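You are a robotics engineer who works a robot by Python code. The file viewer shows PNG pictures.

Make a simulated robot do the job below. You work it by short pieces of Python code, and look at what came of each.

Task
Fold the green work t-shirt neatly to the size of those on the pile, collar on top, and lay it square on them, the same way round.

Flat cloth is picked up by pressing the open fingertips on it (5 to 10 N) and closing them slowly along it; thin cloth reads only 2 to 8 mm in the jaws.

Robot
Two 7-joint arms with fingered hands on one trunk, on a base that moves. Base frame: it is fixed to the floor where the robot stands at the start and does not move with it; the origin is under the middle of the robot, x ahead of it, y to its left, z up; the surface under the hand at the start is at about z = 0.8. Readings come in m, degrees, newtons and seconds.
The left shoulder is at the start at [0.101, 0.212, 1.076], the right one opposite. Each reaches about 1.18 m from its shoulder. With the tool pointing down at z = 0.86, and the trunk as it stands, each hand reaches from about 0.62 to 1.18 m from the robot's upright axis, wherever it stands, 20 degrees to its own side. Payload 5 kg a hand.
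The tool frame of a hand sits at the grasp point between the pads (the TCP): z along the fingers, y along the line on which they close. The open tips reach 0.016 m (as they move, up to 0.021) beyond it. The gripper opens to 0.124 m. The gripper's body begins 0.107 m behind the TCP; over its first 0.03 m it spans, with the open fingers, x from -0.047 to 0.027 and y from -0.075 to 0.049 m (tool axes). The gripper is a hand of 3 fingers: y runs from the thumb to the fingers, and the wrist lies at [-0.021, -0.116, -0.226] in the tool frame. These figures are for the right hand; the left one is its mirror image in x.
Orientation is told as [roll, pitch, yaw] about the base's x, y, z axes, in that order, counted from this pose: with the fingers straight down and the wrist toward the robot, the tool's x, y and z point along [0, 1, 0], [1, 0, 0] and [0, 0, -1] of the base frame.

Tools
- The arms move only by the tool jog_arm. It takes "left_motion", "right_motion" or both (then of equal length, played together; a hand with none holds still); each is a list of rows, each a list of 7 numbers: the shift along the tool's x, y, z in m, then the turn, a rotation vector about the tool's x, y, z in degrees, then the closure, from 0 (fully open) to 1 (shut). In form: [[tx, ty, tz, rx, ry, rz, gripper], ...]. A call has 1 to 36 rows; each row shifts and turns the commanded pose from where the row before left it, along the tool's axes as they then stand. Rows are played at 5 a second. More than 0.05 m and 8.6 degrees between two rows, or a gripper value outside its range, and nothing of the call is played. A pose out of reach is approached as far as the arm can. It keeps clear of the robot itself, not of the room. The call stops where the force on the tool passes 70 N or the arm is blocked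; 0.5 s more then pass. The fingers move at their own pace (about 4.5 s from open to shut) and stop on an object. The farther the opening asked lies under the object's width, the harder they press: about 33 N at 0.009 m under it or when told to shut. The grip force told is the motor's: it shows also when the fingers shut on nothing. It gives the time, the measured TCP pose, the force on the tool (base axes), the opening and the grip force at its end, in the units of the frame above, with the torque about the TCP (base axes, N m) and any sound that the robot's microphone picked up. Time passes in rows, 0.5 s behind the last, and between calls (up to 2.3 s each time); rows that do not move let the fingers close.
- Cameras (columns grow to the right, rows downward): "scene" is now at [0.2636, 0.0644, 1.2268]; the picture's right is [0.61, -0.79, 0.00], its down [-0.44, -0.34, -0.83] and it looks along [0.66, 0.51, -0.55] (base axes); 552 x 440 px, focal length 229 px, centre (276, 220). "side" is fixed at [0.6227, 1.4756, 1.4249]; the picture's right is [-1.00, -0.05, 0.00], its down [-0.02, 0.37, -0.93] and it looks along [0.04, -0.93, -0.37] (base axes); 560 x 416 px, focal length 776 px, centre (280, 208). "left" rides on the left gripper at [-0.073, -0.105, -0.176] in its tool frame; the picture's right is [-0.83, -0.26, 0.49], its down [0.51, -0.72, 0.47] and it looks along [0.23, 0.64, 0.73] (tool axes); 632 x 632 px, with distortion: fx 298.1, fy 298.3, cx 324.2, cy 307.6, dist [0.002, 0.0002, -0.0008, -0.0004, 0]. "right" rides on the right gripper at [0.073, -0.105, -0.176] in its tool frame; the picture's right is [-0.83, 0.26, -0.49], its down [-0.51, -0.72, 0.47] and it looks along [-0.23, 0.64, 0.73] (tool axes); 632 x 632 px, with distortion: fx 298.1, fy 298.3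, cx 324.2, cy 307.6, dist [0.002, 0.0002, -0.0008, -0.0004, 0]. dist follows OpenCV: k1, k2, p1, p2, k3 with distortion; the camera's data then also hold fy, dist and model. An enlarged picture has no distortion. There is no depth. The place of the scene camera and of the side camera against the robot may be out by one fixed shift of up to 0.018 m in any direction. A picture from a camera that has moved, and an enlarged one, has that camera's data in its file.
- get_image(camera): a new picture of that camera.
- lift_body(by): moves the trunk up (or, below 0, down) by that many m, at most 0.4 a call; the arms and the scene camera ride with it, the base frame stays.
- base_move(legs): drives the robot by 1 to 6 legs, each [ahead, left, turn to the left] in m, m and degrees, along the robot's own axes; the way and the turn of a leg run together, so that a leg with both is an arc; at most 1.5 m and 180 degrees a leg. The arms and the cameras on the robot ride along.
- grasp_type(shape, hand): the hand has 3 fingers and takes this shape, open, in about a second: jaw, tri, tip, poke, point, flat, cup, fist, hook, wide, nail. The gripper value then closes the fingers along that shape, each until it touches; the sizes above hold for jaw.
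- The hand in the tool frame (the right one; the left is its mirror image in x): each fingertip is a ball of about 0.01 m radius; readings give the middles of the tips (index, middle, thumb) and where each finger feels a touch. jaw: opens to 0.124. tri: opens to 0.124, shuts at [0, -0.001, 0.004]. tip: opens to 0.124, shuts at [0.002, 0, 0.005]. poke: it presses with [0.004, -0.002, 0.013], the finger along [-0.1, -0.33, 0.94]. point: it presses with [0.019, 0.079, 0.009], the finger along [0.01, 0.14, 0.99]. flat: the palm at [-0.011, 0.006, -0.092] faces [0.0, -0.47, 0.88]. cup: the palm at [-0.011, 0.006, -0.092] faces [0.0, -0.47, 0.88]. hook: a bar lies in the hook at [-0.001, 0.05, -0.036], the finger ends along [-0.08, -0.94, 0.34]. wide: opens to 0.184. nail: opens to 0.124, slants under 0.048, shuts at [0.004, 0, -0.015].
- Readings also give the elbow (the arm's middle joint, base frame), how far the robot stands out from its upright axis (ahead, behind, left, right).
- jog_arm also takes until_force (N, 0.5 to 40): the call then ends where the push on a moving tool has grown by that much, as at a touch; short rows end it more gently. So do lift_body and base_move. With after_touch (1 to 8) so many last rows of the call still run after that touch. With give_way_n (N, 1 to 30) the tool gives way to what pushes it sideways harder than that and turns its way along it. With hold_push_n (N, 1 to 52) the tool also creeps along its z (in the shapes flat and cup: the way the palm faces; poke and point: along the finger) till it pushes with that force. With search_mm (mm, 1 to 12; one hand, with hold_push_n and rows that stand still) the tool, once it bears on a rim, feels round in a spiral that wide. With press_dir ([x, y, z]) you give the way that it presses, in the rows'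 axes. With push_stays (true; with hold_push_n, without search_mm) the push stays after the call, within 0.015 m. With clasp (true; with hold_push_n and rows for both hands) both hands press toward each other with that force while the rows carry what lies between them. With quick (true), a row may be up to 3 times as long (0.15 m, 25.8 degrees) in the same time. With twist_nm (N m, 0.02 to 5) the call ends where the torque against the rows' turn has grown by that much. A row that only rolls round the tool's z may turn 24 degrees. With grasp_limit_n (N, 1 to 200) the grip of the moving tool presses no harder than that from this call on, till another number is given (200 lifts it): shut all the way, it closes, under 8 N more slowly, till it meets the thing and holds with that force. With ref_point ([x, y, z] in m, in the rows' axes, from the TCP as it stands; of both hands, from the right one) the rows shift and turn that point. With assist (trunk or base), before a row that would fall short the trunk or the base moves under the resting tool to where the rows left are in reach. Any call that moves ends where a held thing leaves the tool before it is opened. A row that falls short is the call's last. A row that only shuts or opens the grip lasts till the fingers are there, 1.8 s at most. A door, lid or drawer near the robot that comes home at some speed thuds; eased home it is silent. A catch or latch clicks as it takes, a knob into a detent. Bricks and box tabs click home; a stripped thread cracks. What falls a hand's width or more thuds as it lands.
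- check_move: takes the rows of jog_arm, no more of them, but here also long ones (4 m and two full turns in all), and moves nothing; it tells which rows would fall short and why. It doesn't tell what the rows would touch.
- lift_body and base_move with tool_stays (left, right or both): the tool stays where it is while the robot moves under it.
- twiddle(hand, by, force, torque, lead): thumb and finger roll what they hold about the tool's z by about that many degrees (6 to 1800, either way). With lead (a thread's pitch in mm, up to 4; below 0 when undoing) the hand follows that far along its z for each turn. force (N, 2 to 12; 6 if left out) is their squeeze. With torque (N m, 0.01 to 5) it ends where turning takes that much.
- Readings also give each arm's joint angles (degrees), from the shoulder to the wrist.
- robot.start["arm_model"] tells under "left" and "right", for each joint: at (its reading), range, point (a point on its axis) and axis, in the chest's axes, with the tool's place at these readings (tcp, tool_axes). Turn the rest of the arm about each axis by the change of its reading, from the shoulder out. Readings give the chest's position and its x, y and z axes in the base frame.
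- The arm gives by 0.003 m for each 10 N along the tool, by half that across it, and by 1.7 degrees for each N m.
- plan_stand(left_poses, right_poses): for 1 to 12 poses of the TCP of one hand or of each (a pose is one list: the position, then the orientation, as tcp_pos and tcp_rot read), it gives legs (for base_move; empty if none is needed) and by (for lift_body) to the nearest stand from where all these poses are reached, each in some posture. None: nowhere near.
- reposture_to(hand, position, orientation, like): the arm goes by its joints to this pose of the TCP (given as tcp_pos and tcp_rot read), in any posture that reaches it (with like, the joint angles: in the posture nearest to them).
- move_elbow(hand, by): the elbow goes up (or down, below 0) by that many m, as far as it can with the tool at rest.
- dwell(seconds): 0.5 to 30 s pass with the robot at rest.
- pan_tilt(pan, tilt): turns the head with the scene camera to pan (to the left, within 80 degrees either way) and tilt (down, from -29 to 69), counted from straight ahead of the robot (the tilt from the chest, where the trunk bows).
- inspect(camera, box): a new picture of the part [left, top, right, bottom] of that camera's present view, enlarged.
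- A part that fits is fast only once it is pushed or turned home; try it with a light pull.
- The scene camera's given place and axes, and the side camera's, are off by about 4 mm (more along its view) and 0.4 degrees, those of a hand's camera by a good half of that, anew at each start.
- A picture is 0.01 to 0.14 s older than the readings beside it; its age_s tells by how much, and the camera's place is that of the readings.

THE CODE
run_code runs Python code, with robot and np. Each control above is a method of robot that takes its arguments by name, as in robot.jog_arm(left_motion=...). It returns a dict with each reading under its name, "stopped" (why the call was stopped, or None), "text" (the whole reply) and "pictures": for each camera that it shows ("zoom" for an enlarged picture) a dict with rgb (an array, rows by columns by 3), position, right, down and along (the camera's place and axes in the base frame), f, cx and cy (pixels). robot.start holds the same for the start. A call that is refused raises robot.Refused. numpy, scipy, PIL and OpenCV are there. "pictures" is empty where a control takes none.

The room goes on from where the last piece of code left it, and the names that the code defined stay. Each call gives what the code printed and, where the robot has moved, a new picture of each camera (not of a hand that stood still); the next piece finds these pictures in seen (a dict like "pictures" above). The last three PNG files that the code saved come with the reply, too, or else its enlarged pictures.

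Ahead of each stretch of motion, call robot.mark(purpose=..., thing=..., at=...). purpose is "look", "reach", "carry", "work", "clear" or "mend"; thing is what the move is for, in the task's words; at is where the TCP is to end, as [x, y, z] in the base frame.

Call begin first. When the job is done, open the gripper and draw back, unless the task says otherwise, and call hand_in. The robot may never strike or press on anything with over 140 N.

Request:
begin()

```text
The code runs in /workdir/runs/start0.
time: 0.0
left_tcp_pos: [0.5092, 0.6816, 1.0397]
left_tcp_rot: [0.0, 0.4, -0.1]
left_wrist_force: [0.0, 0.0, 0.0]
left_wrist_torque: [0.0, 0.0, 0.0]
left_gripper_width: 0.1236
left_grasp_force: 0.1
left_shape: jaw
left_fingertips: [[-0.0088, 0.071, 0.0031], [0.0157, 0.071, 0.0046], [0.0001, -0.072, 0.0027]]
left_joint angles: [28.7, 69.6, 55.6, 107.4, 78.8, -102.8, 0.2]
left_elbow: [0.1019, 0.67, 0.935]
right_tcp_pos: [0.6859, 0.0973, 1.0839]
right_tcp_rot: [0.0, -0.1, 0.3]
right_wrist_force: [0.0, 0.0, 0.0]
right_wrist_torque: [0.0, 0.0, 0.0]
right_gripper_width: 0.1236
right_grasp_force: 0.1
right_shape: jaw
right_fingertips: [[0.0096, 0.0713, 0.0043], [-0.0156, 0.0721, 0.0045], [0.0003, -0.0719, 0.0019]]
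right_joint angles: [143.9, 21.8, -79.6, 108.5, 73.2, -98.0, 83.5]
right_elbow: [0.5361, -0.3569, 1.2179]
trunk travel left (down, up): [-0.264, 0.299]
robot x, y, heading: [-0.0022, -0.0016, 0.1]
stands out: [0.78, 0.3, 0.78, 0.43]
chest position: [0.0851, -0.0001, 1.088]
chest axes: [[0.8021, -0.0001, -0.5972], [0.0001, 1.0, 0.0], [0.5972, -0.0001, 0.8021]]
head pan, tilt: [38.0, 33.5]
at 0 s; pictures: scene, right, left, side
```

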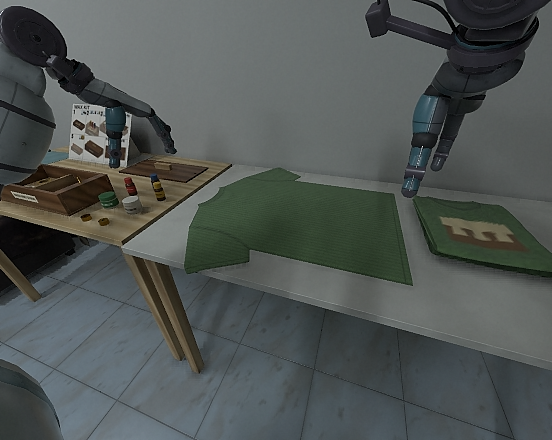

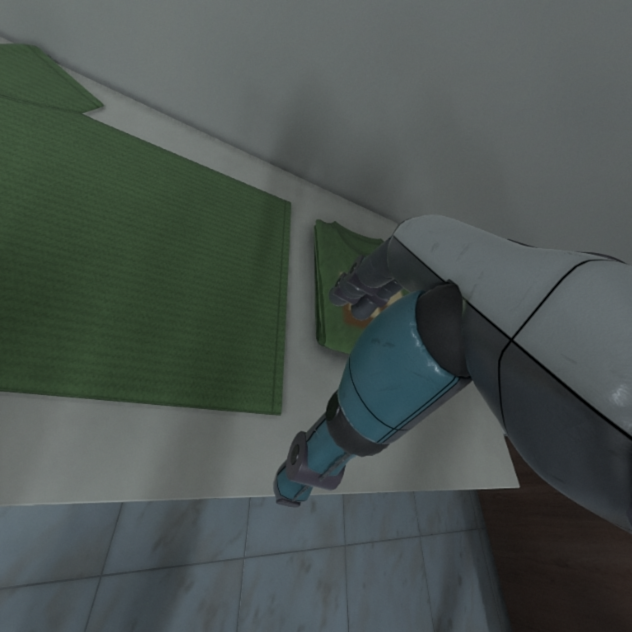

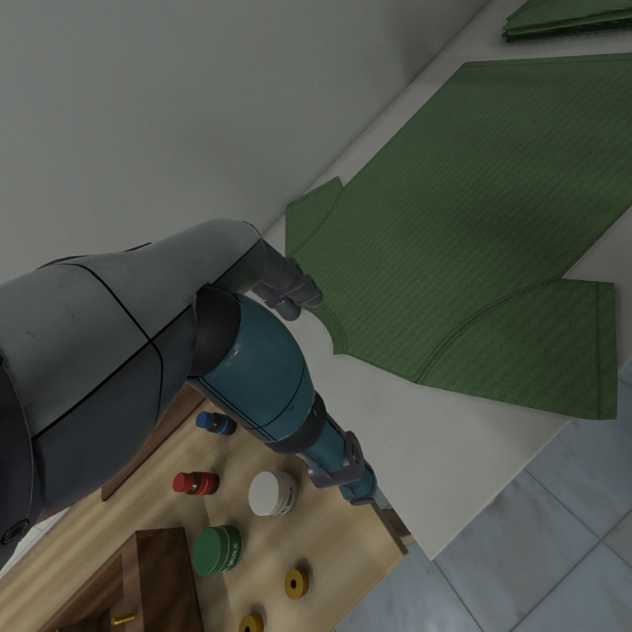

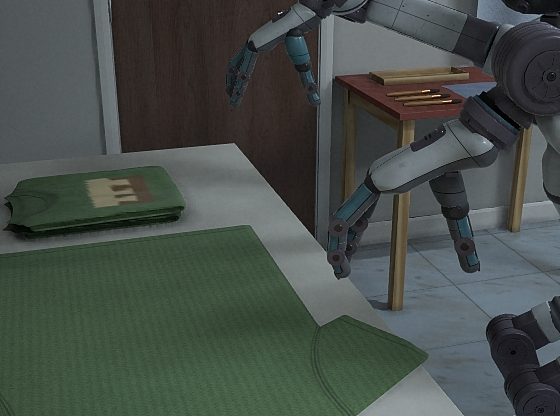

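```python
import numpy as np, cv2
from PIL import Image
S=robot.start
print(S.keys())
for k,p in S['pictures'].items():
    print(k,{a:(b if a!='rgb' else b.shape) for a,b in p.items()})
print(S['arm_model'])
r=robot.inspect(camera='scene',box=[400,170,552,300])
r=robot.inspect(camera='scene',box=[160,140,430,320])
r=robot.inspect(camera='side',box=[0,130,240,280])
```

```text
dict_keys(['stopped', 'text', 'time', 'left_tcp_pos', 'left_tcp_rot', 'left_wrist_force', 'left_wrist_torque', 'left_gripper_width', 'left_grasp_force', 'left_shape', 'left_fingertips', 'left_joint angles', 'left_elbow', 'right_tcp_pos', 'right_tcp_rot', 'right_wrist_force', 'right_wrist_torque', 'right_gripper_width', 'right_grasp_force', 'right_shape', 'right_fingertips', 'right_joint angles', 'right_elbow', 'trunk travel left (down, up)', 'robot x, y, heading', 'stands out', 'chest position', 'chest axes', 'head pan, tilt', 'pictures', 'arm_model'])
scene {'position': array([0.2636, 0.0644, 1.2268]), 'right': array([ 0.6149, -0.7886,  0.    ]), 'down': array([-0.4354, -0.3395, -0.8338]), 'along': array([ 0.6575,  0.5127, -0.5521]), 'f': 229.1, 'cx': 276.0, 'cy': 220.0, 'age_s': 0.035, 'rgb': (440, 552, 3)}
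right {'position': array([0.5805, 0.1687, 1.2594]), 'right': array([ 0.2659, -0.8281,  0.4935]), 'down': array([-0.7182, -0.5117, -0.4717]), 'along': array([ 0.643 , -0.229 , -0.7307]), 'f': 298.1, 'cx': 324.2, 'cy': 307.6, 'fy': 298.3, 'dist': array([ 0.002 ,  0.0002, -0.0008, -0.0004,  0.    ]), 'model': 'radial', 'age_s': 0.015, 'rgb': (632, 632, 3)}
left {'position': array([0.4057, 0.6087, 1.2161]), 'right': array([-0.2671, -0.8304, -0.489 ]), 'down': array([-0.7244,  0.5077, -0.4664]), 'along': array([ 0.6356,  0.2296, -0.7371]), 'f': 298.1, 'cx': 324.2, 'cy': 307.6, 'fy': 298.3, 'dist': array([ 0.002 ,  0.0002, -0.0008, -0.0004,  0.    ]), 'model': 'radial', 'age_s': 0.034, 'rgb': (632, 632, 3)}
side {'position': array([0.6227, 1.4756, 1.4249]), 'right': array([-0.9989, -0.0477,  0.    ]), 'down': array([-0.0179,  0.3744, -0.9271]), 'along': array([ 0.0442, -0.926 , -0.3749]), 'f': 776.3, 'cx': 280.0, 'cy': 208.0, 'age_s': 0.07, 'rgb': (416, 560, 3)}
{'left': {'at': [28.74, 69.56, 55.58, 107.36, 78.77, -102.78, 0.25], 'range': [[-66.0, 170.0], [-23.0, 147.0], [-147.0, 147.0], [2.0, 144.0], [-164.0, 164.0], [-115.0, 115.0], [-172.0, 172.0]], 'point': [[0.02, 0.128, 0.0], [0.02, 0.2117, 0.0], [0.0441, 0.3462, -0.044], [0.1048, 0.6703, -0.1124], [0.1215, 0.7049, 0.0282], [0.142, 0.7035, 0.3278], [0.1947, 0.7034, 0.312]], 'axis': [[0.0, -1.0, 0.0], [0.8768, 0.0, 0.4809], [-0.168, -0.937, 0.3062], [0.978, -0.1974, -0.0678], [-0.0682, 0.0046, -0.9977], [-0.003, -1.0, -0.0044], [-0.9579, 0.0016, 0.2872]], 'slides': [False, False, False, False, False, False, False], 'tcp': [0.3688, 0.6818, 0.2147], 'tool_axes': [[0.0018, 1.0, 0.0003], [0.8058, -0.0016, 0.5921], [0.5921, -0.0008, -0.8058]]}, 'right': {'at': [143.91, 21.83, -79.63, 108.47, 73.25, -98.01, 83.47], 'range': [[-66.0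, 170.0], [-23.0, 147.0], [-147.0, 147.0], [2.0, 144.0], [-164.0, 164.0], [-115.0, 115.0], [-172.0, 172.0]], 'point': [[0.02, -0.1279, 0.0], [0.02, -0.2117, 0.0], [0.0985, -0.2651, 0.1077], [0.2841, -0.3569, 0.3733], [0.2884, -0.2201, 0.4237], [0.2563, 0.0754, 0.4667], [0.3092, 0.0755, 0.4514]], 'axis': [[0.0, -1.0, 0.0], [0.8081, 0.0, -0.589], [0.5467, -0.3719, 0.7502], [-0.8344, -0.1671, 0.5253], [-0.1068, 0.9839, 0.1433], [0.2774, -0.109, 0.9546], [0.9604, 0.0032, -0.2787]], 'slides': [False, False, False, False, False, False, False], 'tcp': [0.4841, 0.0973, 0.3555], 'tool_axes': [[-0.0044, 1.0, -0.0036], [0.8005, 0.0057, 0.5993], [0.5993, -0.0003, -0.8005]]}}
at 0 s; pictures: 002_zoom.png, 003_zoom.png, 004_zoom.png
```

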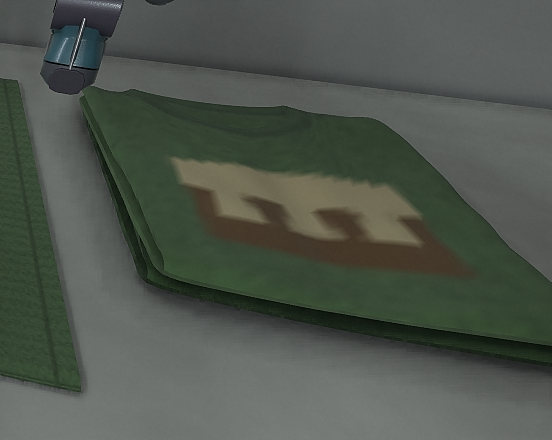

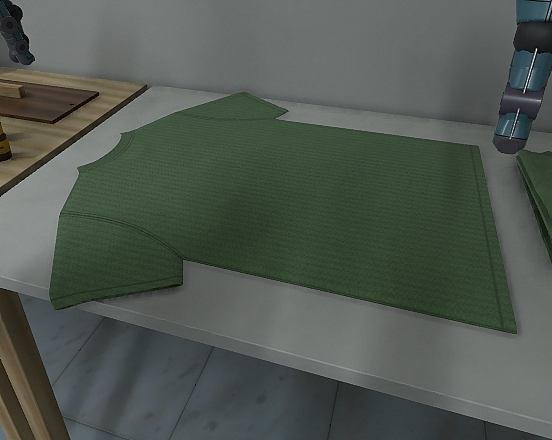

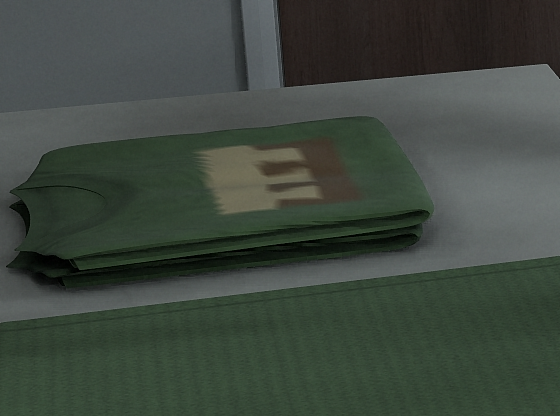

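```python
P0=S['pictures']
def ray(p,u,v):
    if 'dist' in p and p.get('dist') is not None:
        K=np.array([[p['f'],0,p['cx']],[0,p.get('fy',p['f']),p['cy']],[0,0,1]])
        x,y=cv2.undistortPoints(np.array([[[u,v]]],float),K,np.array(p['dist']))[0,0]
    else:
        x=(u-p['cx'])/p['f']; y=(v-p['cy'])/p['f']
    d=np.array(p['along'])+x*np.array(p['right'])+y*np.array(p['down'])
    return np.array(p['position']),d/np.linalg.norm(d)
def onz(p,u,v,z):
    o,d=ray(p,u,v); return o+d*(z-o[2])/d[2]
def tri(*obs):
    A=np.zeros((3,3));b=np.zeros(3);R=[]
    for p,u,v in obs:
        o,d=ray(p,u,v);M=np.eye(3)-np.outer(d,d);A+=M;b+=M@o;R.append((o,M))
    x=np.linalg.solve(A,b)
    return x.round(4),[round(float(np.linalg.norm(M@(x-o))),4) for o,M in R]
def proj(p,X):
    X=np.atleast_2d(X)-np.array(p['position'])
    z=X@np.array(p['along']);x=X@np.array(p['right'])/z;y=X@np.array(p['down'])/z
    if p.get('dist') is not None:
        k1,k2,p1,p2,k3=p['dist'];r2=x*x+y*y;c=1+k1*r2+k2*r2*r2
        x,y=x*c+2*p1*x*y+p2*(r2+2*x*x),y*c+p1*(r2+2*y*y)+2*p2*x*y
    return np.stack([p['cx']+p['f']*x,p['cy']+p.get('fy',p['f'])*y,z],1)
def ortho(p,z,xr=(0.35,1.25),yr=(-0.45,1.0),s=800,grid=True,gain=1.6):
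    H=int((xr[1]-xr[0])*s);W=int((yr[1]-yr[0])*s)
    xs=xr[1]-(np.arange(H)+.5)/s; ys=yr[1]-(np.arange(W)+.5)/s
    X,Y=np.meshgrid(xs,ys,indexing='ij')
    uv=proj(p,np.stack([X.ravel(),Y.ravel(),np.full(X.size,z)],1))
    uv[uv[:,2]<=0.01,:2]=-100
    im=cv2.remap(np.ascontiguousarray(p['rgb']),(uv[:,0]-.5).reshape(H,W).astype('f4'),(uv[:,1]-.5).reshape(H,W).astype('f4'),cv2.INTER_CUBIC)
    im=np.clip(im.astype(float)*gain,0,255).astype('u1')
    if grid:
        ov=im.copy()
        for x in np.arange(np.ceil(xr[0]*10)/10,xr[1],0.1):
            r=int(round((xr[1]-x)*s));cv2.line(ov,(0,r),(W,r),(255,255,0),1);cv2.putText(im,'%.1f'%x,(2,r-2),0,0.4,(255,255,0),1)
        for y in np.arange(np.ceil(yr[0]*10)/10,yr[1],0.1):
            c=int(round((yr[1]-y)*s));cv2.line(ov,(c,0),(c,H),(255,255,0),1);cv2.putText(im,'%.1f'%y,(c+2,12),0,0.4,(255,255,0),1)
        im=cv2.addWeighted(im,0.75,ov,0.25,0)
    return im
def save(im,n): Image.fromarray(im).save(n)
sc,ri,le,si=[P0[k] for k in ('scene','right','left','side')]
print('hem near',tri((sc,412.5,285.5),(ri,282,414),(si,250,225)))
print('hem far',tri((sc,394.5,193.5),(ri,291,202),(le,464,62)))
print('near sleeve top',tri((sc,186,274),(le,616,418),(si,429,355)))
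print('near sleeve bot',tri((sc,249,263),(le,614,282),(si,344,315)))
print('near pit',tri((sc,249,249.5),(le,561,279),(si,320,326)))
print('far sleeve bot',tri((sc,301,177),(ri,104,106),(le,339,176)))
for k in ('scene','right','left'):
    save(ortho(P0[k],0.80),'o_%s.png'%k)
```

```text
hem near (array([0.7489, 0.0322, 0.8012]), [0.003, 0.0043, 0.0037])
hem far (array([1.2034, 0.1977, 0.8062]), [0.0031, 0.0077, 0.0102])
near sleeve top (array([0.4438, 0.4894, 0.7965]), [0.0013, 0.0061, 0.0066])
near sleeve bot (array([0.5665, 0.3885, 0.8009]), [0.0016, 0.0054, 0.0061])
near pit (array([0.6037, 0.4244, 0.8008]), [0.0023, 0.008, 0.0072])
far sleeve bot (array([1.1136, 0.5834, 0.8073]), [0.0026, 0.0061, 0.008])
at 0 s; pictures: o_scene.png, o_right.png, o_left.png
```

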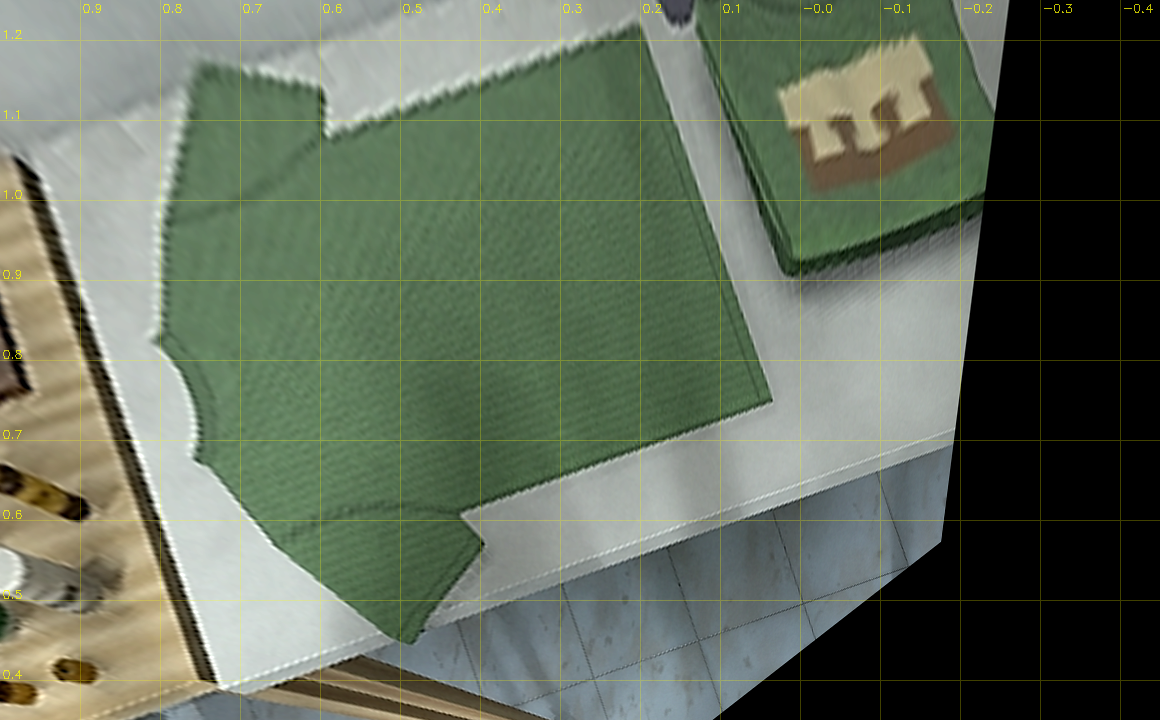

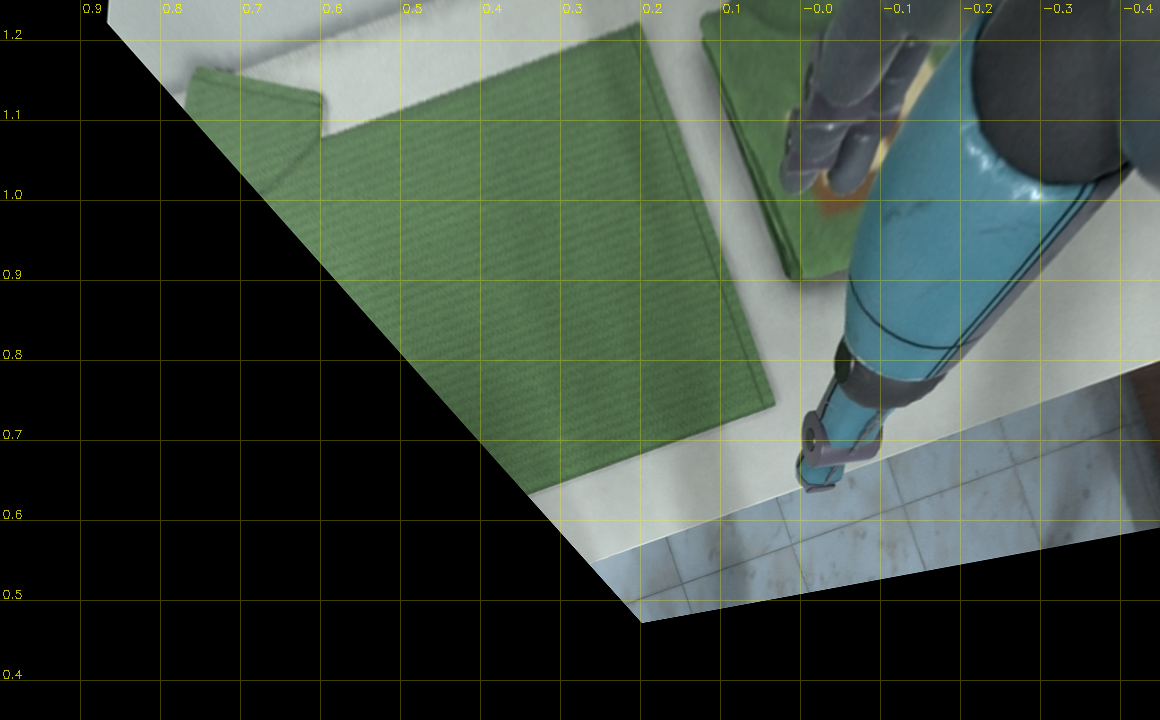

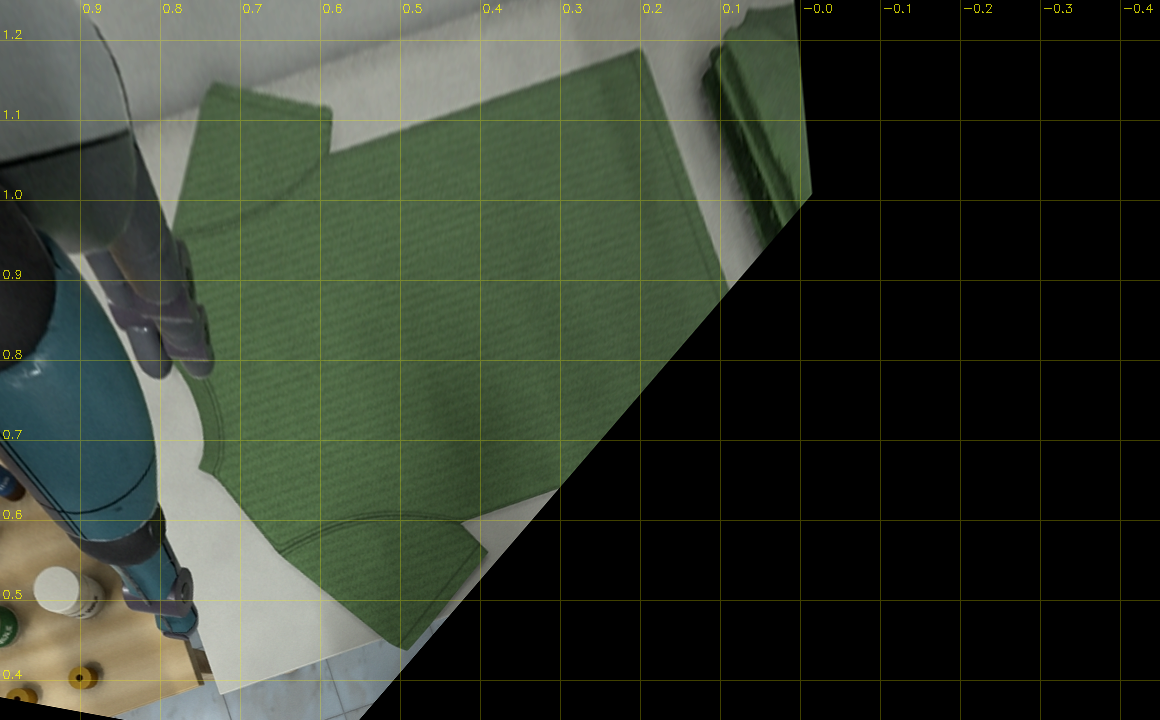

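```python
Z={}
Z['s1']=robot.inspect(camera='side',box=[0,160,100,250])['pictures']['zoom']
Z['s2']=robot.inspect(camera='side',box=[110,150,210,240])['pictures']['zoom']
Z['l1']=robot.inspect(camera='left',box=[280,270,440,400])['pictures']['zoom']
print({a:(b if a!='rgb' else b.shape) for a,b in Z['s1'].items()})
def br(p,g=2.0): return np.clip(p['rgb'].astype(float)*g,0,255).astype('u1')
for k in Z: save(br(Z[k]),'z_%s.png'%k)
```

```text
{'position': array([0.6227, 1.4756, 1.4249]), 'right': array([-0.9989, -0.0477,  0.    ]), 'down': array([-0.0179,  0.3744, -0.9271]), 'along': array([ 0.0442, -0.926 , -0.3749]), 'f': 3588.1, 'cx': 1294.2, 'cy': 221.9, 'age_s': 0.07, 'rgb': (416, 560, 3)}
at 0 s; pictures: z_s1.png, z_s2.png, z_l1.png
```

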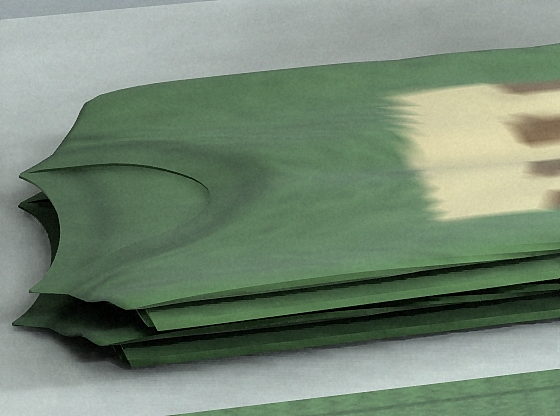

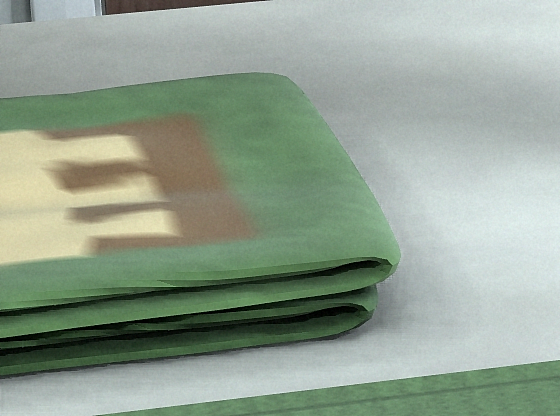

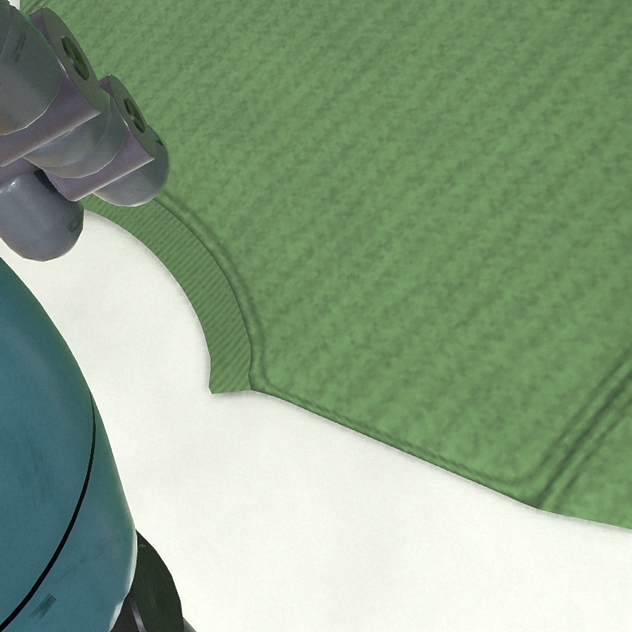

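```python
Z['sc1']=robot.inspect(camera='scene',box=[400,170,552,300])['pictures']['zoom']
Z['r1']=robot.inspect(camera='right',box=[270,190,450,370])['pictures']['zoom']
Z['l2']=robot.inspect(camera='left',box=[490,0,632,142])['pictures']['zoom']
for k in ('sc1','r1','l2'): save(br(Z[k]),'z_%s.png'%k)
# table edge
for (p,pts) in ((sc,[(124,250),(552,364)]),(ri,[(0,506),(519,487)]),(le,[(432,561),(570,418)]),(si,[(235,143),(330,262),(0,163)])):
    q=[onz(p,u,v,0.799) for u,v in pts];print(np.round(q,3),np.degrees(np.arctan2(q[1][0]-q[0][0],-(q[1][1]-q[0][1]))))
```

```text
[[ 0.388  0.706  0.799]
 [ 0.711 -0.194  0.799]] 19.713155953499687
[[ 0.545  0.264  0.799]
 [ 0.836 -0.549  0.799]] 19.715421121578228
[[0.381 0.723 0.799]
 [0.452 0.524 0.799]] 19.61583634633329
[[ 0.841 -0.534  0.799]
 [ 0.592  0.189  0.799]
 [ 1.413 -0.338  0.799]] -161.03769272030834
at 0 s; pictures: z_sc1.png, z_r1.png, z_l2.png
```

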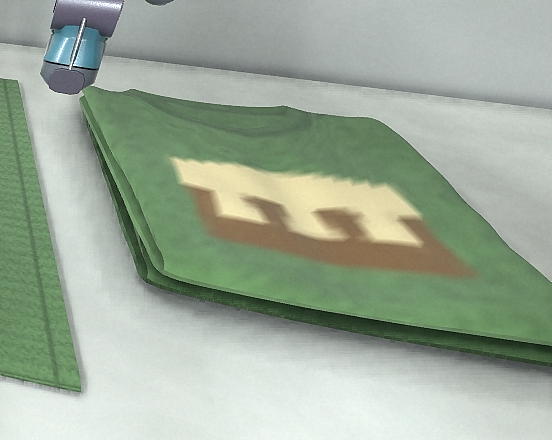

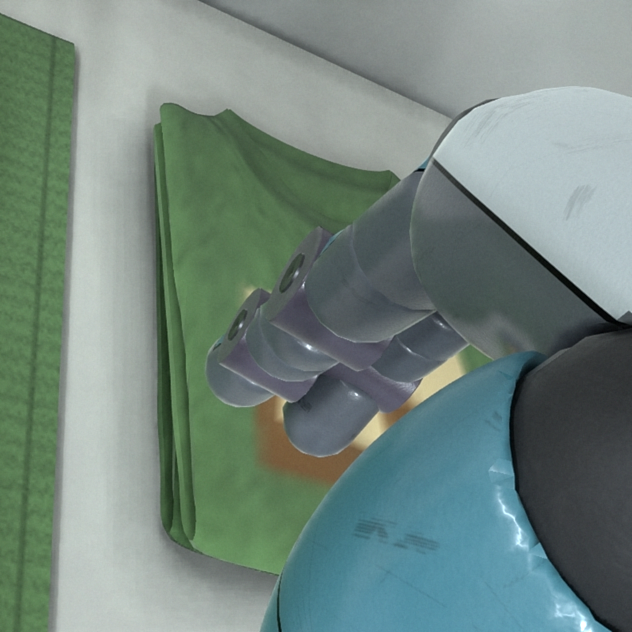

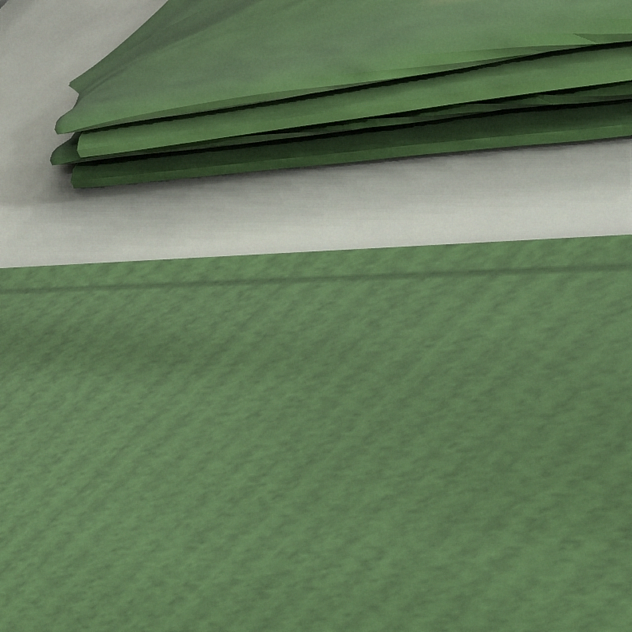

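```python
TH=np.radians(19.7)
EA=np.array([np.cos(TH),np.sin(TH),0]);EB=np.array([-np.sin(TH),np.cos(TH),0])
def T(X): X=np.array(X);return np.array([X@EA,X@EB,X[2]])
def B(a,b,z): return a*EA+b*EB+np.array([0,0,z])
def tcam(p):
    q=dict(p)
    for k in ('position','right','down','along'): q[k]=T(p[k])
    return q
def triT(*o):
    x,e=tri(*o);return T(x).round(4),e
print('pile far-left top',triT((Z['sc1'],85,88),(Z['r1'],164,104),(Z['l2'],56,128),(Z['s1'],118,308)))
print('collar left tip',triT((Z['sc1'],133,89),(Z['r1'],230,110),(Z['l2'],70,86),(Z['s1'],29,291)))
print('collar right tip',triT((Z['sc1'],286,106),(Z['r1'],390,171),(Z['s1'],19,176)))
print('far right',triT((Z['sc1'],380,119),(Z['s1'],88,101)))
print('near left',triT((Z['sc1'],165,274),(Z['r1'],196,548),(Z['s2'],398,262)))
print('print near left',triT((Z['sc1'],212,236),(Z['r1'],262,470),(Z['s2'],257,235)))
print('print near right',triT((Z['sc1'],475,274),(Z['s2'],196,116)))
save(ortho(tcam(sc),0.80,(0.5,1.4),(-0.8,0.65)),'o_scene.png')
save(ortho(tcam(si),0.835,(0.7,1.4),(-0.8,-0.1),s=1100),'o_side.png')
save(ortho(tcam(Z['sc1']),0.835,(0.7,1.4),(-0.8,-0.1),s=1100),'o_sc1.png')
```

```text
pile far-left top (array([ 1.1486, -0.2785,  0.8293]), [0.003, 0.006, 0.0118, 0.0035])
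collar left tip (array([ 1.1862, -0.3379,  0.8173]), [0.005, 0.0061, 0.0139, 0.0039])
collar right tip (array([ 1.1983, -0.4858,  0.8198]), [0.0007, 0.0026, 0.0024])
far right (array([ 1.1663, -0.5509,  0.8307]), [0.0022, 0.0022])
near left (array([ 0.8352, -0.2911,  0.8282]), [0.0031, 0.0037, 0.003])
print near left (array([ 0.8915, -0.3347,  0.8321]), [0.0028, 0.0044, 0.0024])
print near right (array([ 0.8988, -0.5067,  0.8333]), [0.0016, 0.0016])
at 0 s; pictures: o_scene.png, o_side.png, o_sc1.png
```

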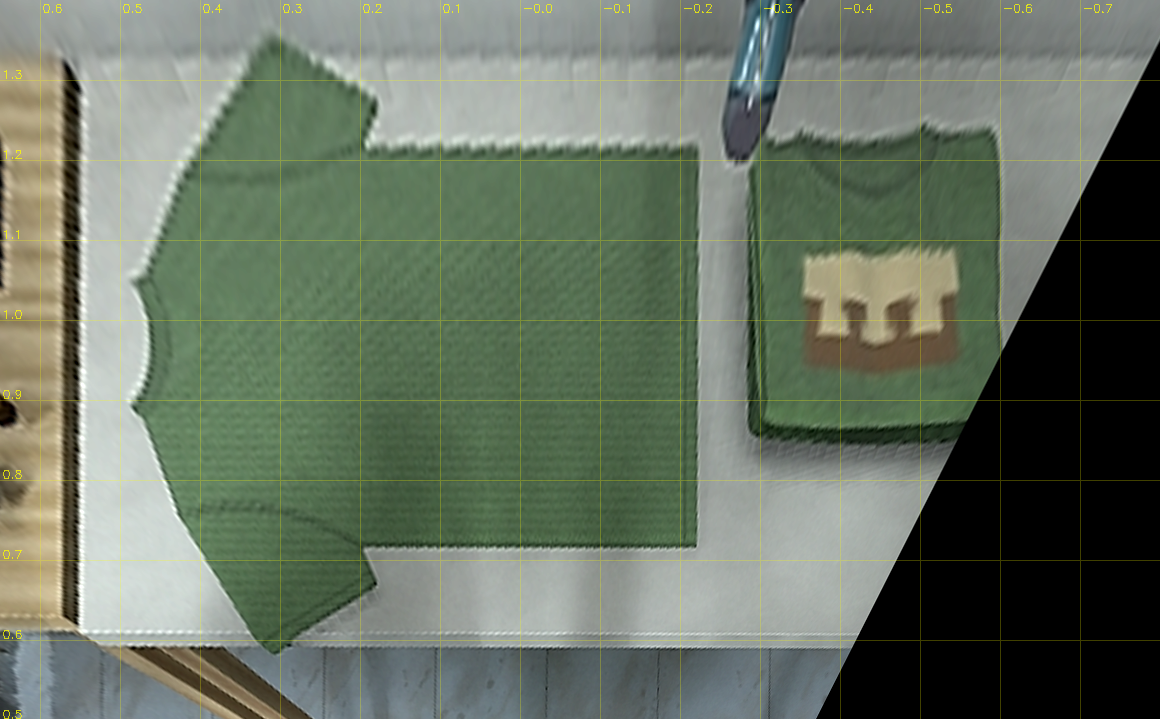

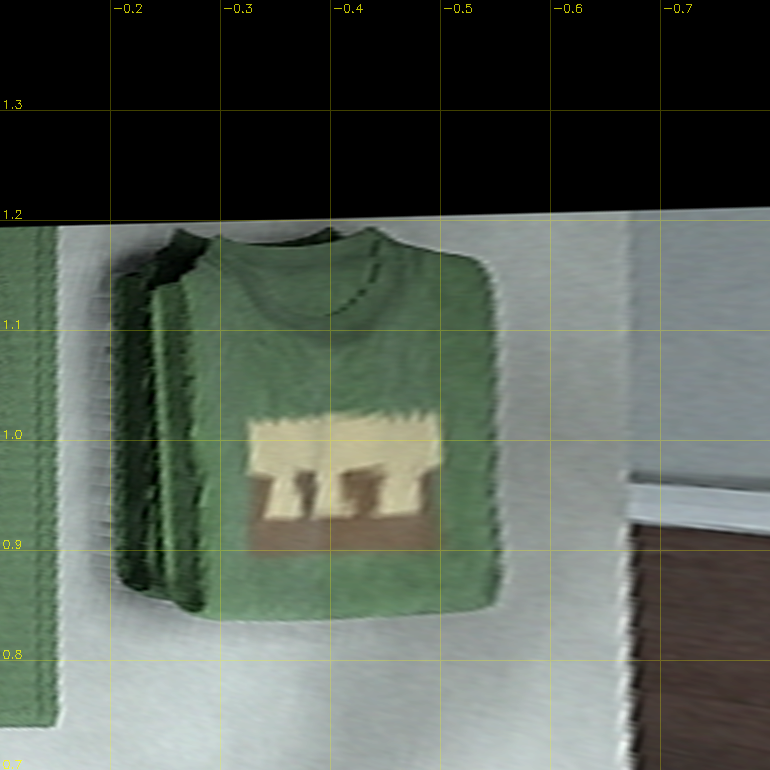

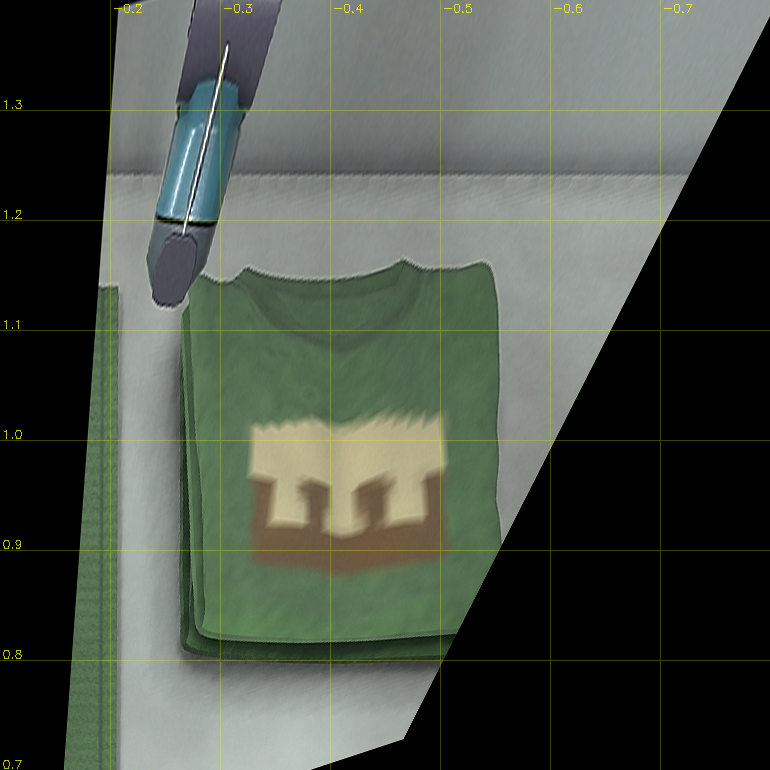

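```python
from scipy.spatial.transform import Rotation as Ro, Slerp
from scipy.optimize import least_squares
R0=np.array([[0,1,0],[1,0,0],[0,0,-1.]]).T
RT=Ro.from_euler('z',TH).as_matrix()
def Rb(rpy): return Ro.from_euler('xyz',rpy,degrees=True).as_matrix()@R0
def rpy(R): return Ro.from_matrix(R@R0.T).as_euler('xyz',degrees=True)
def poseT(a,b,z,roll=0,pitch=0,yaw=0): return B(a,b,z),Rb([roll,pitch,yaw+np.degrees(TH)])
def plist(P): return [float(x) for x in list(P[0])+list(rpy(P[1]))]
AM=S['arm_model']
def fk(h,q,chest):
    m=AM[h];R=np.eye(3);t=np.zeros(3);pts=[]
    for i in range(7):
        p=np.array(m['point'][i]);ax=np.array(m['axis'][i]);ax=ax/np.linalg.norm(ax)
        pts.append(R@p+t)
        Ri=Ro.from_rotvec(ax*np.radians(q[i]-m['at'][i])).as_matrix()
        t=R@(p-Ri@p)+t;R=R@Ri
    cp,cR=chest
    pos=cR@(R@np.array(m['tcp'])+t)+cp
    U,_,V=np.linalg.svd(np.array(m['tool_axes']).T)
    return pos,cR@R@(U@V),np.array(pts)@cR.T+cp
def chest_of(r): return np.array(r['chest position']),np.array(r['chest axes']).T
def ik(h,P,chest,q0,w=0.002,wm=0.0):
    lo,hi=np.array(AM[h]['range']).T
    q0=np.clip(q0,lo+2.1,hi-2.1)
    def f(q):
        p,R,_=fk(h,q,chest)
        return np.r_[(p-P[0])*10,Ro.from_matrix(R@P[1].T).as_rotvec()*3,w*np.radians(q-q0),wm*((q-(lo+hi)/2)/((hi-lo)/2))**3]
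    s=least_squares(f,q0,bounds=(lo+2,hi-2),x_scale=50,max_nfev=60)
    p,R,pts=fk(h,s.x,chest)
    return s.x,np.linalg.norm(p-P[0]),np.degrees(Ro.from_matrix(R@P[1].T).magnitude()),pts
for h in ('left','right'):
    p,R,pts=fk(h,S[h+'_joint angles'],chest_of(S));print(p.round(4),rpy(R).round(1));print(pts.round(3))
Ln=[poseT(0.65,0.3,0.815),poseT(0.82,0.3,1.0,0,20),poseT(1.02,0.3,0.83,0,45)]
Rn=[poseT(0.75,-0.2,0.815),poseT(0.82,-0.2,0.9,0,20),poseT(0.92,-0.2,0.83,0,45)]
Lf=[poseT(1.27,0.3,0.815),poseT(1.1,0.3,1.0,0,-20),poseT(0.9,0.3,0.84,0,-45)]
Rf=[poseT(1.18,-0.2,0.815),poseT(1.1,-0.2,0.9,0,-20),poseT(1.0,-0.2,0.83,0,-45)]
for L,R_ in ((Ln,Rn),(Lf,Rf),(Ln+Lf,Rn+Rf)):
    r=robot.plan_stand(left_poses=[plist(p) for p in L],right_poses=[plist(p) for p in R_]);print(r['text'] if r else r)
```

```text
[0.5091 0.6814 1.0402] [ 0.   0.4 -0.2]
[[0.101 0.128 1.076]
 [0.101 0.212 1.076]
 [0.094 0.346 1.026]
 [0.102 0.67  0.936]
 [0.199 0.705 1.038]
 [0.395 0.703 1.266]
 [0.428 0.703 1.222]]
[0.6855 0.0976 1.0842] [ 0.  -0.2  0.4]
[[ 0.101 -0.128  1.076]
 [ 0.101 -0.212  1.076]
 [ 0.228 -0.265  1.116]
 [ 0.536 -0.357  1.218]
 [ 0.569 -0.22   1.256]
 [ 0.569  0.075  1.309]
 [ 0.602  0.076  1.265]]
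legs: [[0.3, -0.075, 0.0]]
by: -0.1
legs: [[0.375, 0.0, 0.0]]
by: 0.1
legs: [[0.45, 0.0, 0.0]]
by: 0.2
at 0 s; pictures: scene, side
```

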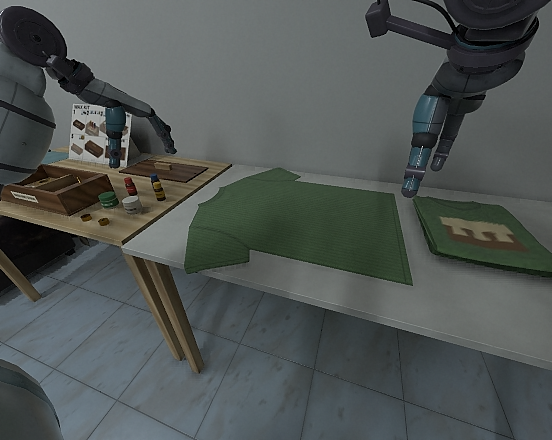

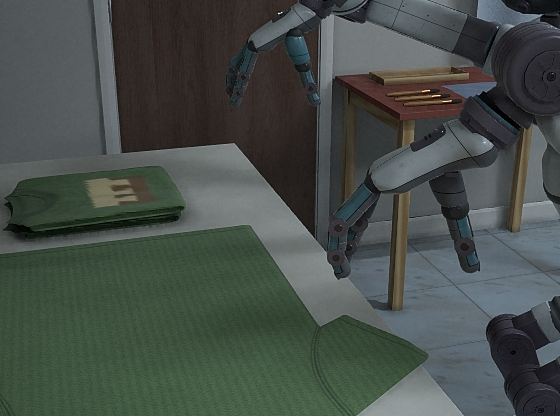

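```python
C0=chest_of(S)
def chest_at(a,b,hd,lift):
    Rz=Ro.from_euler('z',np.radians(hd)+TH).as_matrix()
    return Rz@(C0[0]+[0,0,lift])+B(a,b,0),Rz@C0[1]
def evalpath(h,Ps,ch,q0,pr=False,wm=0.03):
    q=np.array(q0,float);lo,hi=np.array(AM[h]['range']).T;worst=0;mm=999
    for P in Ps:
        q,e,ea,pts=ik(h,P,ch,q,wm=wm)
        m=np.minimum(q-lo,hi-q);worst=max(worst,e+ea*0.005);mm=min(mm,m.min())
        if pr: print(h,T(P[0]).round(2),q.round(0),round(e,3),round(ea,1),'elbow',T(pts[3]).round(2))
    return round(worst,3),round(mm)
Lf[0]=poseT(1.27,0.3,0.815,0,-10)
for st in [(0.22,0.03,0,0.15),(0.2,0.05,0,0.2),(0.22,0.05,-10,0.2),(0.25,0.05,0,0.25),(0.2,0.0,-20,0.2)]:
    ch=chest_at(*st)
    print(st,evalpath('left',Ln+Lf,ch,S['left_joint angles']),evalpath('right',Rn+Rf,ch,S['right_joint angles']))
ch=chest_at(0.22,0.05,0,0.2)
evalpath('left',Ln+Lf,ch,S['left_joint angles'],True);evalpath('right',Rn+Rf,ch,S['right_joint angles'],True)
```

```text
(0.22, 0.03, 0, 0.15) (np.float64(0.091), 2) (np.float64(0.004), 2)
(0.2, 0.05, 0, 0.2) (np.float64(0.039), 2) (np.float64(0.0), 8)
(0.22, 0.05, -10, 0.2) (np.float64(0.077), 2) (np.float64(0.0), 10)
(0.25, 0.05, 0, 0.25) (np.float64(0.029), 2) (np.float64(0.0), 7)
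(0.2, 0.0, -20, 0.2) (np.float64(0.048), 2) (np.float64(0.0), 17)
left [0.65 0.3  0.82] [ 12.  36.  -2. 142.  17. -76.  29.] 0.041 2.9 elbow [0.19 0.54 0.91]
left [0.82 0.3  1.  ] [112.  67. -77. 128.  71. -85.  61.] 0.0 0.0 elbow [0.54 0.69 1.23]
left [1.02 0.3  0.83] [111.  37. -89.  68.  86. -85.  31.] 0.0 0.0 elbow [0.71 0.52 1.17]
left [1.27 0.3  0.82] [ 94.  28. -58.  58.  35. -45.  33.] 0.0 0.0 elbow [0.7  0.46 1.06]
left [1.1 0.3 1. ] [ 92.  52. -57. 107.  27. -62.  55.] 0.0 0.0 elbow [0.59 0.62 1.11]
left [0.9  0.3  0.84] [ 38.  55. -39. 124. -43. -49.  89.] 0.0 0.0 elbow [0.36 0.64 0.98]
right [ 0.75 -0.2   0.82] [ 64.  71. -61. 138.  18. -69.  74.] 0.0 0.0 elbow [ 0.42 -0.6   1.12]
right [ 0.82 -0.2   0.9 ] [102.  65. -79. 125.  60. -78.  61.] 0.0 0.0 elbow [ 0.53 -0.58  1.19]
right [ 0.92 -0.2   0.83] [110.  47. -90.  89.  84. -83.  42.] 0.0 0.0 elbow [ 0.66 -0.49  1.17]
right [ 1.18 -0.2   0.82] [ 94.  36. -62.  73.  42. -57.  37.] 0.0 0.0 elbow [ 0.67 -0.42  1.07]
right [ 1.1 -0.2  0.9] [ 80.  48. -52. 103.  18. -56.  55.] 0.0 0.0 elbow [ 0.57 -0.5   1.04]
right [ 1.   -0.2   0.83] [ 48.  47. -38. 112. -37. -42.  83.] 0.0 0.0 elbow [ 0.41 -0.5   0.95]
at 0 s; pictures: none, as the robot has not moved
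```

```python
Ln=[poseT(0.65,0.3,0.815,0,0,25),poseT(0.82,0.3,1.0,0,20),poseT(1.02,0.3,0.83,0,45,-15)]
Lf=[poseT(1.27,0.3,0.815,0,0,-25),poseT(1.1,0.3,1.0,0,-20),poseT(0.9,0.3,0.84,0,-45,15)]
for st in [(0.12,0.03,0,0.15),(0.15,0.0,0,0.2),(0.15,0.03,5,0.2),(0.16,-0.03,0,0.22)]:
    ch=chest_at(*st)
    print(st,evalpath('left',Ln,ch,S['left_joint angles']),evalpath('right',Rn,ch,S['right_joint angles']))
ch=chest_at(0.15,0.0,0,0.2)
evalpath('left',Ln,ch,S['left_joint angles'],True);evalpath('right',Rn,ch,S['right_joint angles'],True)
for st in [(0.28,0.03,0,0.2),(0.25,0.1,-20,0.2),(0.25,0.2,-30,0.2)]:
    ch=chest_at(*st)
    print(st,evalpath('left',Lf,ch,[100,45,-70,80,50,-60,40]),evalpath('right',Rf,ch,S['right_joint angles']))
Z['l3']=robot.inspect(camera='left',box=[400,240,632,472])['pictures']['zoom']
Z['l4']=robot.inspect(camera='left',box=[250,150,370,270])['pictures']['zoom']
Z['r2']=robot.inspect(camera='right',box=[0,20,140,160])['pictures']['zoom']
save(ortho(tcam(Z['l3']),0.80,(0.5,0.85),(0.1,0.5),s=1800),'a.png')
save(br(Z['l4']),'b.png');save(br(Z['r2']),'c.png')
```

```text
(0.12, 0.03, 0, 0.15) (np.float64(0.003), 2) (np.float64(0.0), 14)
(0.15, 0.0, 0, 0.2) (np.float64(0.0), 3) (np.float64(0.0), 13)
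(0.15, 0.03, 5, 0.2) (np.float64(0.0), 4) (np.float64(0.0), 11)
(0.16, -0.03, 0, 0.22) (np.float64(0.0), 4) (np.float64(0.0), 14)
left [0.65 0.3  0.82] [ 41.  67. -39. 141.  13. -87.  87.] 0.0 0.0 elbow [0.3  0.64 1.07]
left [0.82 0.3  1.  ] [113.  66. -76. 116.  72. -82.  50.] 0.0 0.0 elbow [0.47 0.63 1.23]
left [1.02 0.3  0.83] [112.  27. -86.  45.  83. -87.   3.] 0.0 0.0 elbow [0.68 0.4  1.16]
right [ 0.75 -0.2   0.82] [ 77.  61. -69. 131.  22. -74.  73.] 0.0 0.0 elbow [ 0.43 -0.61  1.08]
right [ 0.82 -0.2   0.9 ] [108.  55. -83. 116.  62. -79.  62.] 0.0 0.0 elbow [ 0.54 -0.59  1.18]
right [ 0.92 -0.2   0.83] [112.  37. -90.  75.  86. -84.  39.] 0.0 0.0 elbow [ 0.64 -0.47  1.17]
(0.28, 0.03, 0, 0.2) (np.float64(0.0), 14) (np.float64(0.0), 25)
(0.25, 0.1, -20, 0.2) (np.float64(0.0), 11) (np.float64(0.0), 37)
(0.25, 0.2, -30, 0.2) (np.float64(0.0), 10) (np.float64(0.0), 25)
at 0 s; pictures: a.png, b.png, c.png
```

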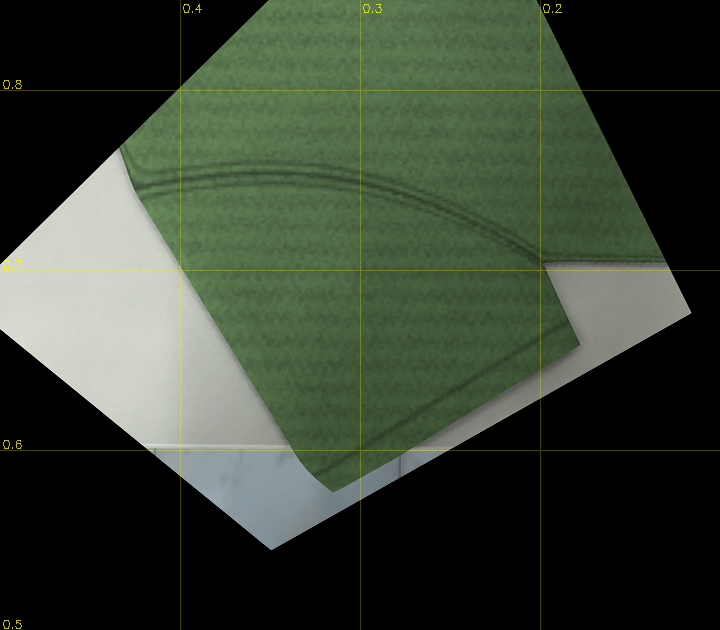

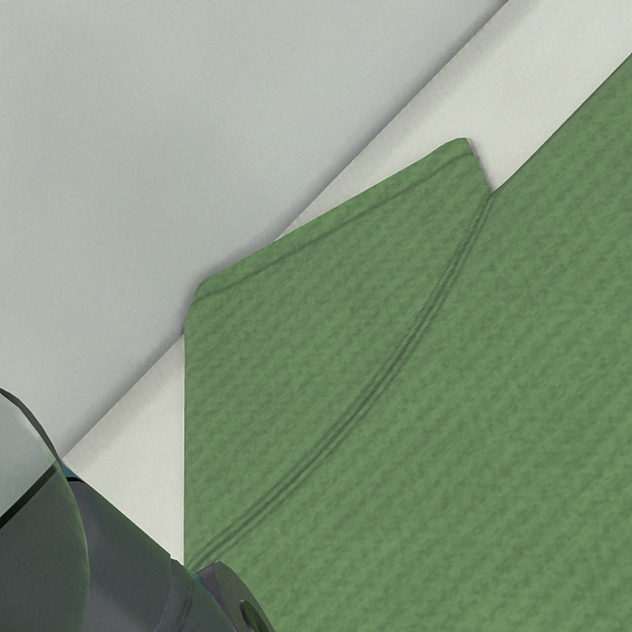

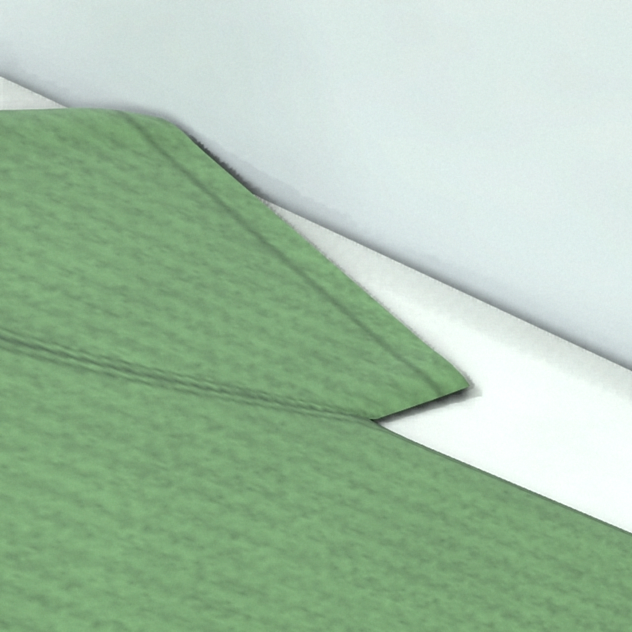

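```python
def show(r):
    global last
    last=r
    print('stopped',r['stopped'],'t',r['time'])
    for h in ('left','right'):
        if h+'_tcp_pos' not in r: continue
        e=np.array(r[h+'_tcp_rot']);Rr=rpy(RT.T@Rb(e))
        print(h,'T',T(r[h+'_tcp_pos']).round(4),'rot',Rr.round(1),'F',T(r[h+'_wrist_force']).round(1),'w',r[h+'_gripper_width'],'g',r[h+'_grasp_force'],'\n   q',r[h+'_joint angles'],'elb',T(r[h+'_elbow']).round(2),'\n   tips',r[h+'_fingertips'])
    for k in r:
        if 'touch' in k or 'sound' in k or 'feel' in k: print(k,r[k])
robot.mark(purpose='reach',thing='green work t-shirt',at=[float(x) for x in B(0.65,0.3,0.9)])
r=robot.lift_body(by=0.2);print(r['chest position'],r['chest axes'],r['trunk travel left (down, up)'])
r=robot.base_move(legs=[[0.12,-0.01,19.6]])
r=robot.pan_tilt(pan=0,tilt=38)
print(r['text']);show(r)
```

```text
[0.0463, 0.0002, 1.2811] [[0.9122, -0.0003, -0.4097], [0.0002, 1.0, -0.0002], [0.4097, 0.0001, 0.9122]] [-0.464, 0.099]
time: 6.6
left_tcp_pos: [0.372, 0.8233, 1.2397]
left_tcp_rot: [0.0, 0.4, 19.3]
left_wrist_force: [-0.2, -0.4, -0.1]
left_wrist_torque: [0.06, -0.04, 0.03]
left_gripper_width: 0.1236
left_grasp_force: 0.0
left_shape: jaw
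left_fingertips: [[-0.0088, 0.071, 0.0031], [0.0157, 0.071, 0.0046], [0.0001, -0.072, 0.0027]]
left_joint angles: [30.6, 69.5, 42.1, 104.0, 75.0, -103.8, -0.2]
left_elbow: [-0.0028, 0.6761, 1.132]
right_tcp_pos: [0.7332, 0.3302, 1.2837]
right_tcp_rot: [0.1, 0.1, 19.8]
right_wrist_force: [-0.3, -0.1, 0.0]
right_wrist_torque: [0.02, -0.05, -0.01]
right_gripper_width: 0.1236
right_grasp_force: 0.1
right_shape: jaw
right_fingertips: [[0.0096, 0.0713, 0.0043], [-0.0156, 0.0721, 0.0045], [0.0003, -0.0719, 0.0019]]
right_joint angles: [112.5, 14.5, -58.1, 103.2, 55.1, -114.0, 69.9]
right_elbow: [0.7238, -0.0959, 1.2789]
trunk travel left (down, up): [-0.465, 0.099]
robot x, y, heading: [0.1196, 0.0119, 19.3]
stands out: [0.78, 0.26, 0.78, 0.38]
chest position: [0.1615, 0.0257, 1.2812]
chest axes: [[0.8606, 0.3035, -0.409], [-0.3326, 0.9431, 0.0], [0.3857, 0.136, 0.9125]]
head pan, tilt: [0.1, 38.0]
stopped None t 6.6
left T [0.6278 0.6497 1.2397] rot [-0.   0.4 -0.4] F [-0.3 -0.3 -0.1] w 0.1236 g 0.0 
   q [30.6, 69.5, 42.1, 104.0, 75.0, -103.8, -0.2] elb [0.23 0.64 1.13] 
   tips [[-0.0088, 0.071, 0.0031], [0.0157, 0.071, 0.0046], [0.0001, -0.072, 0.0027]]
right T [0.8016 0.0637 1.2837] rot [0.1 0.1 0.1] F [-0.3  0.   0. ] w 0.1236 g 0.1 
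   q [112.5, 14.5, -58.1, 103.2, 55.1, -114.0, 69.9] elb [ 0.65 -0.33  1.28] 
   tips [[0.0096, 0.0713, 0.0043], [-0.0156, 0.0721, 0.0045], [0.0003, -0.0719, 0.0019]]
at 7 s; pictures: scene, right, left, side
```

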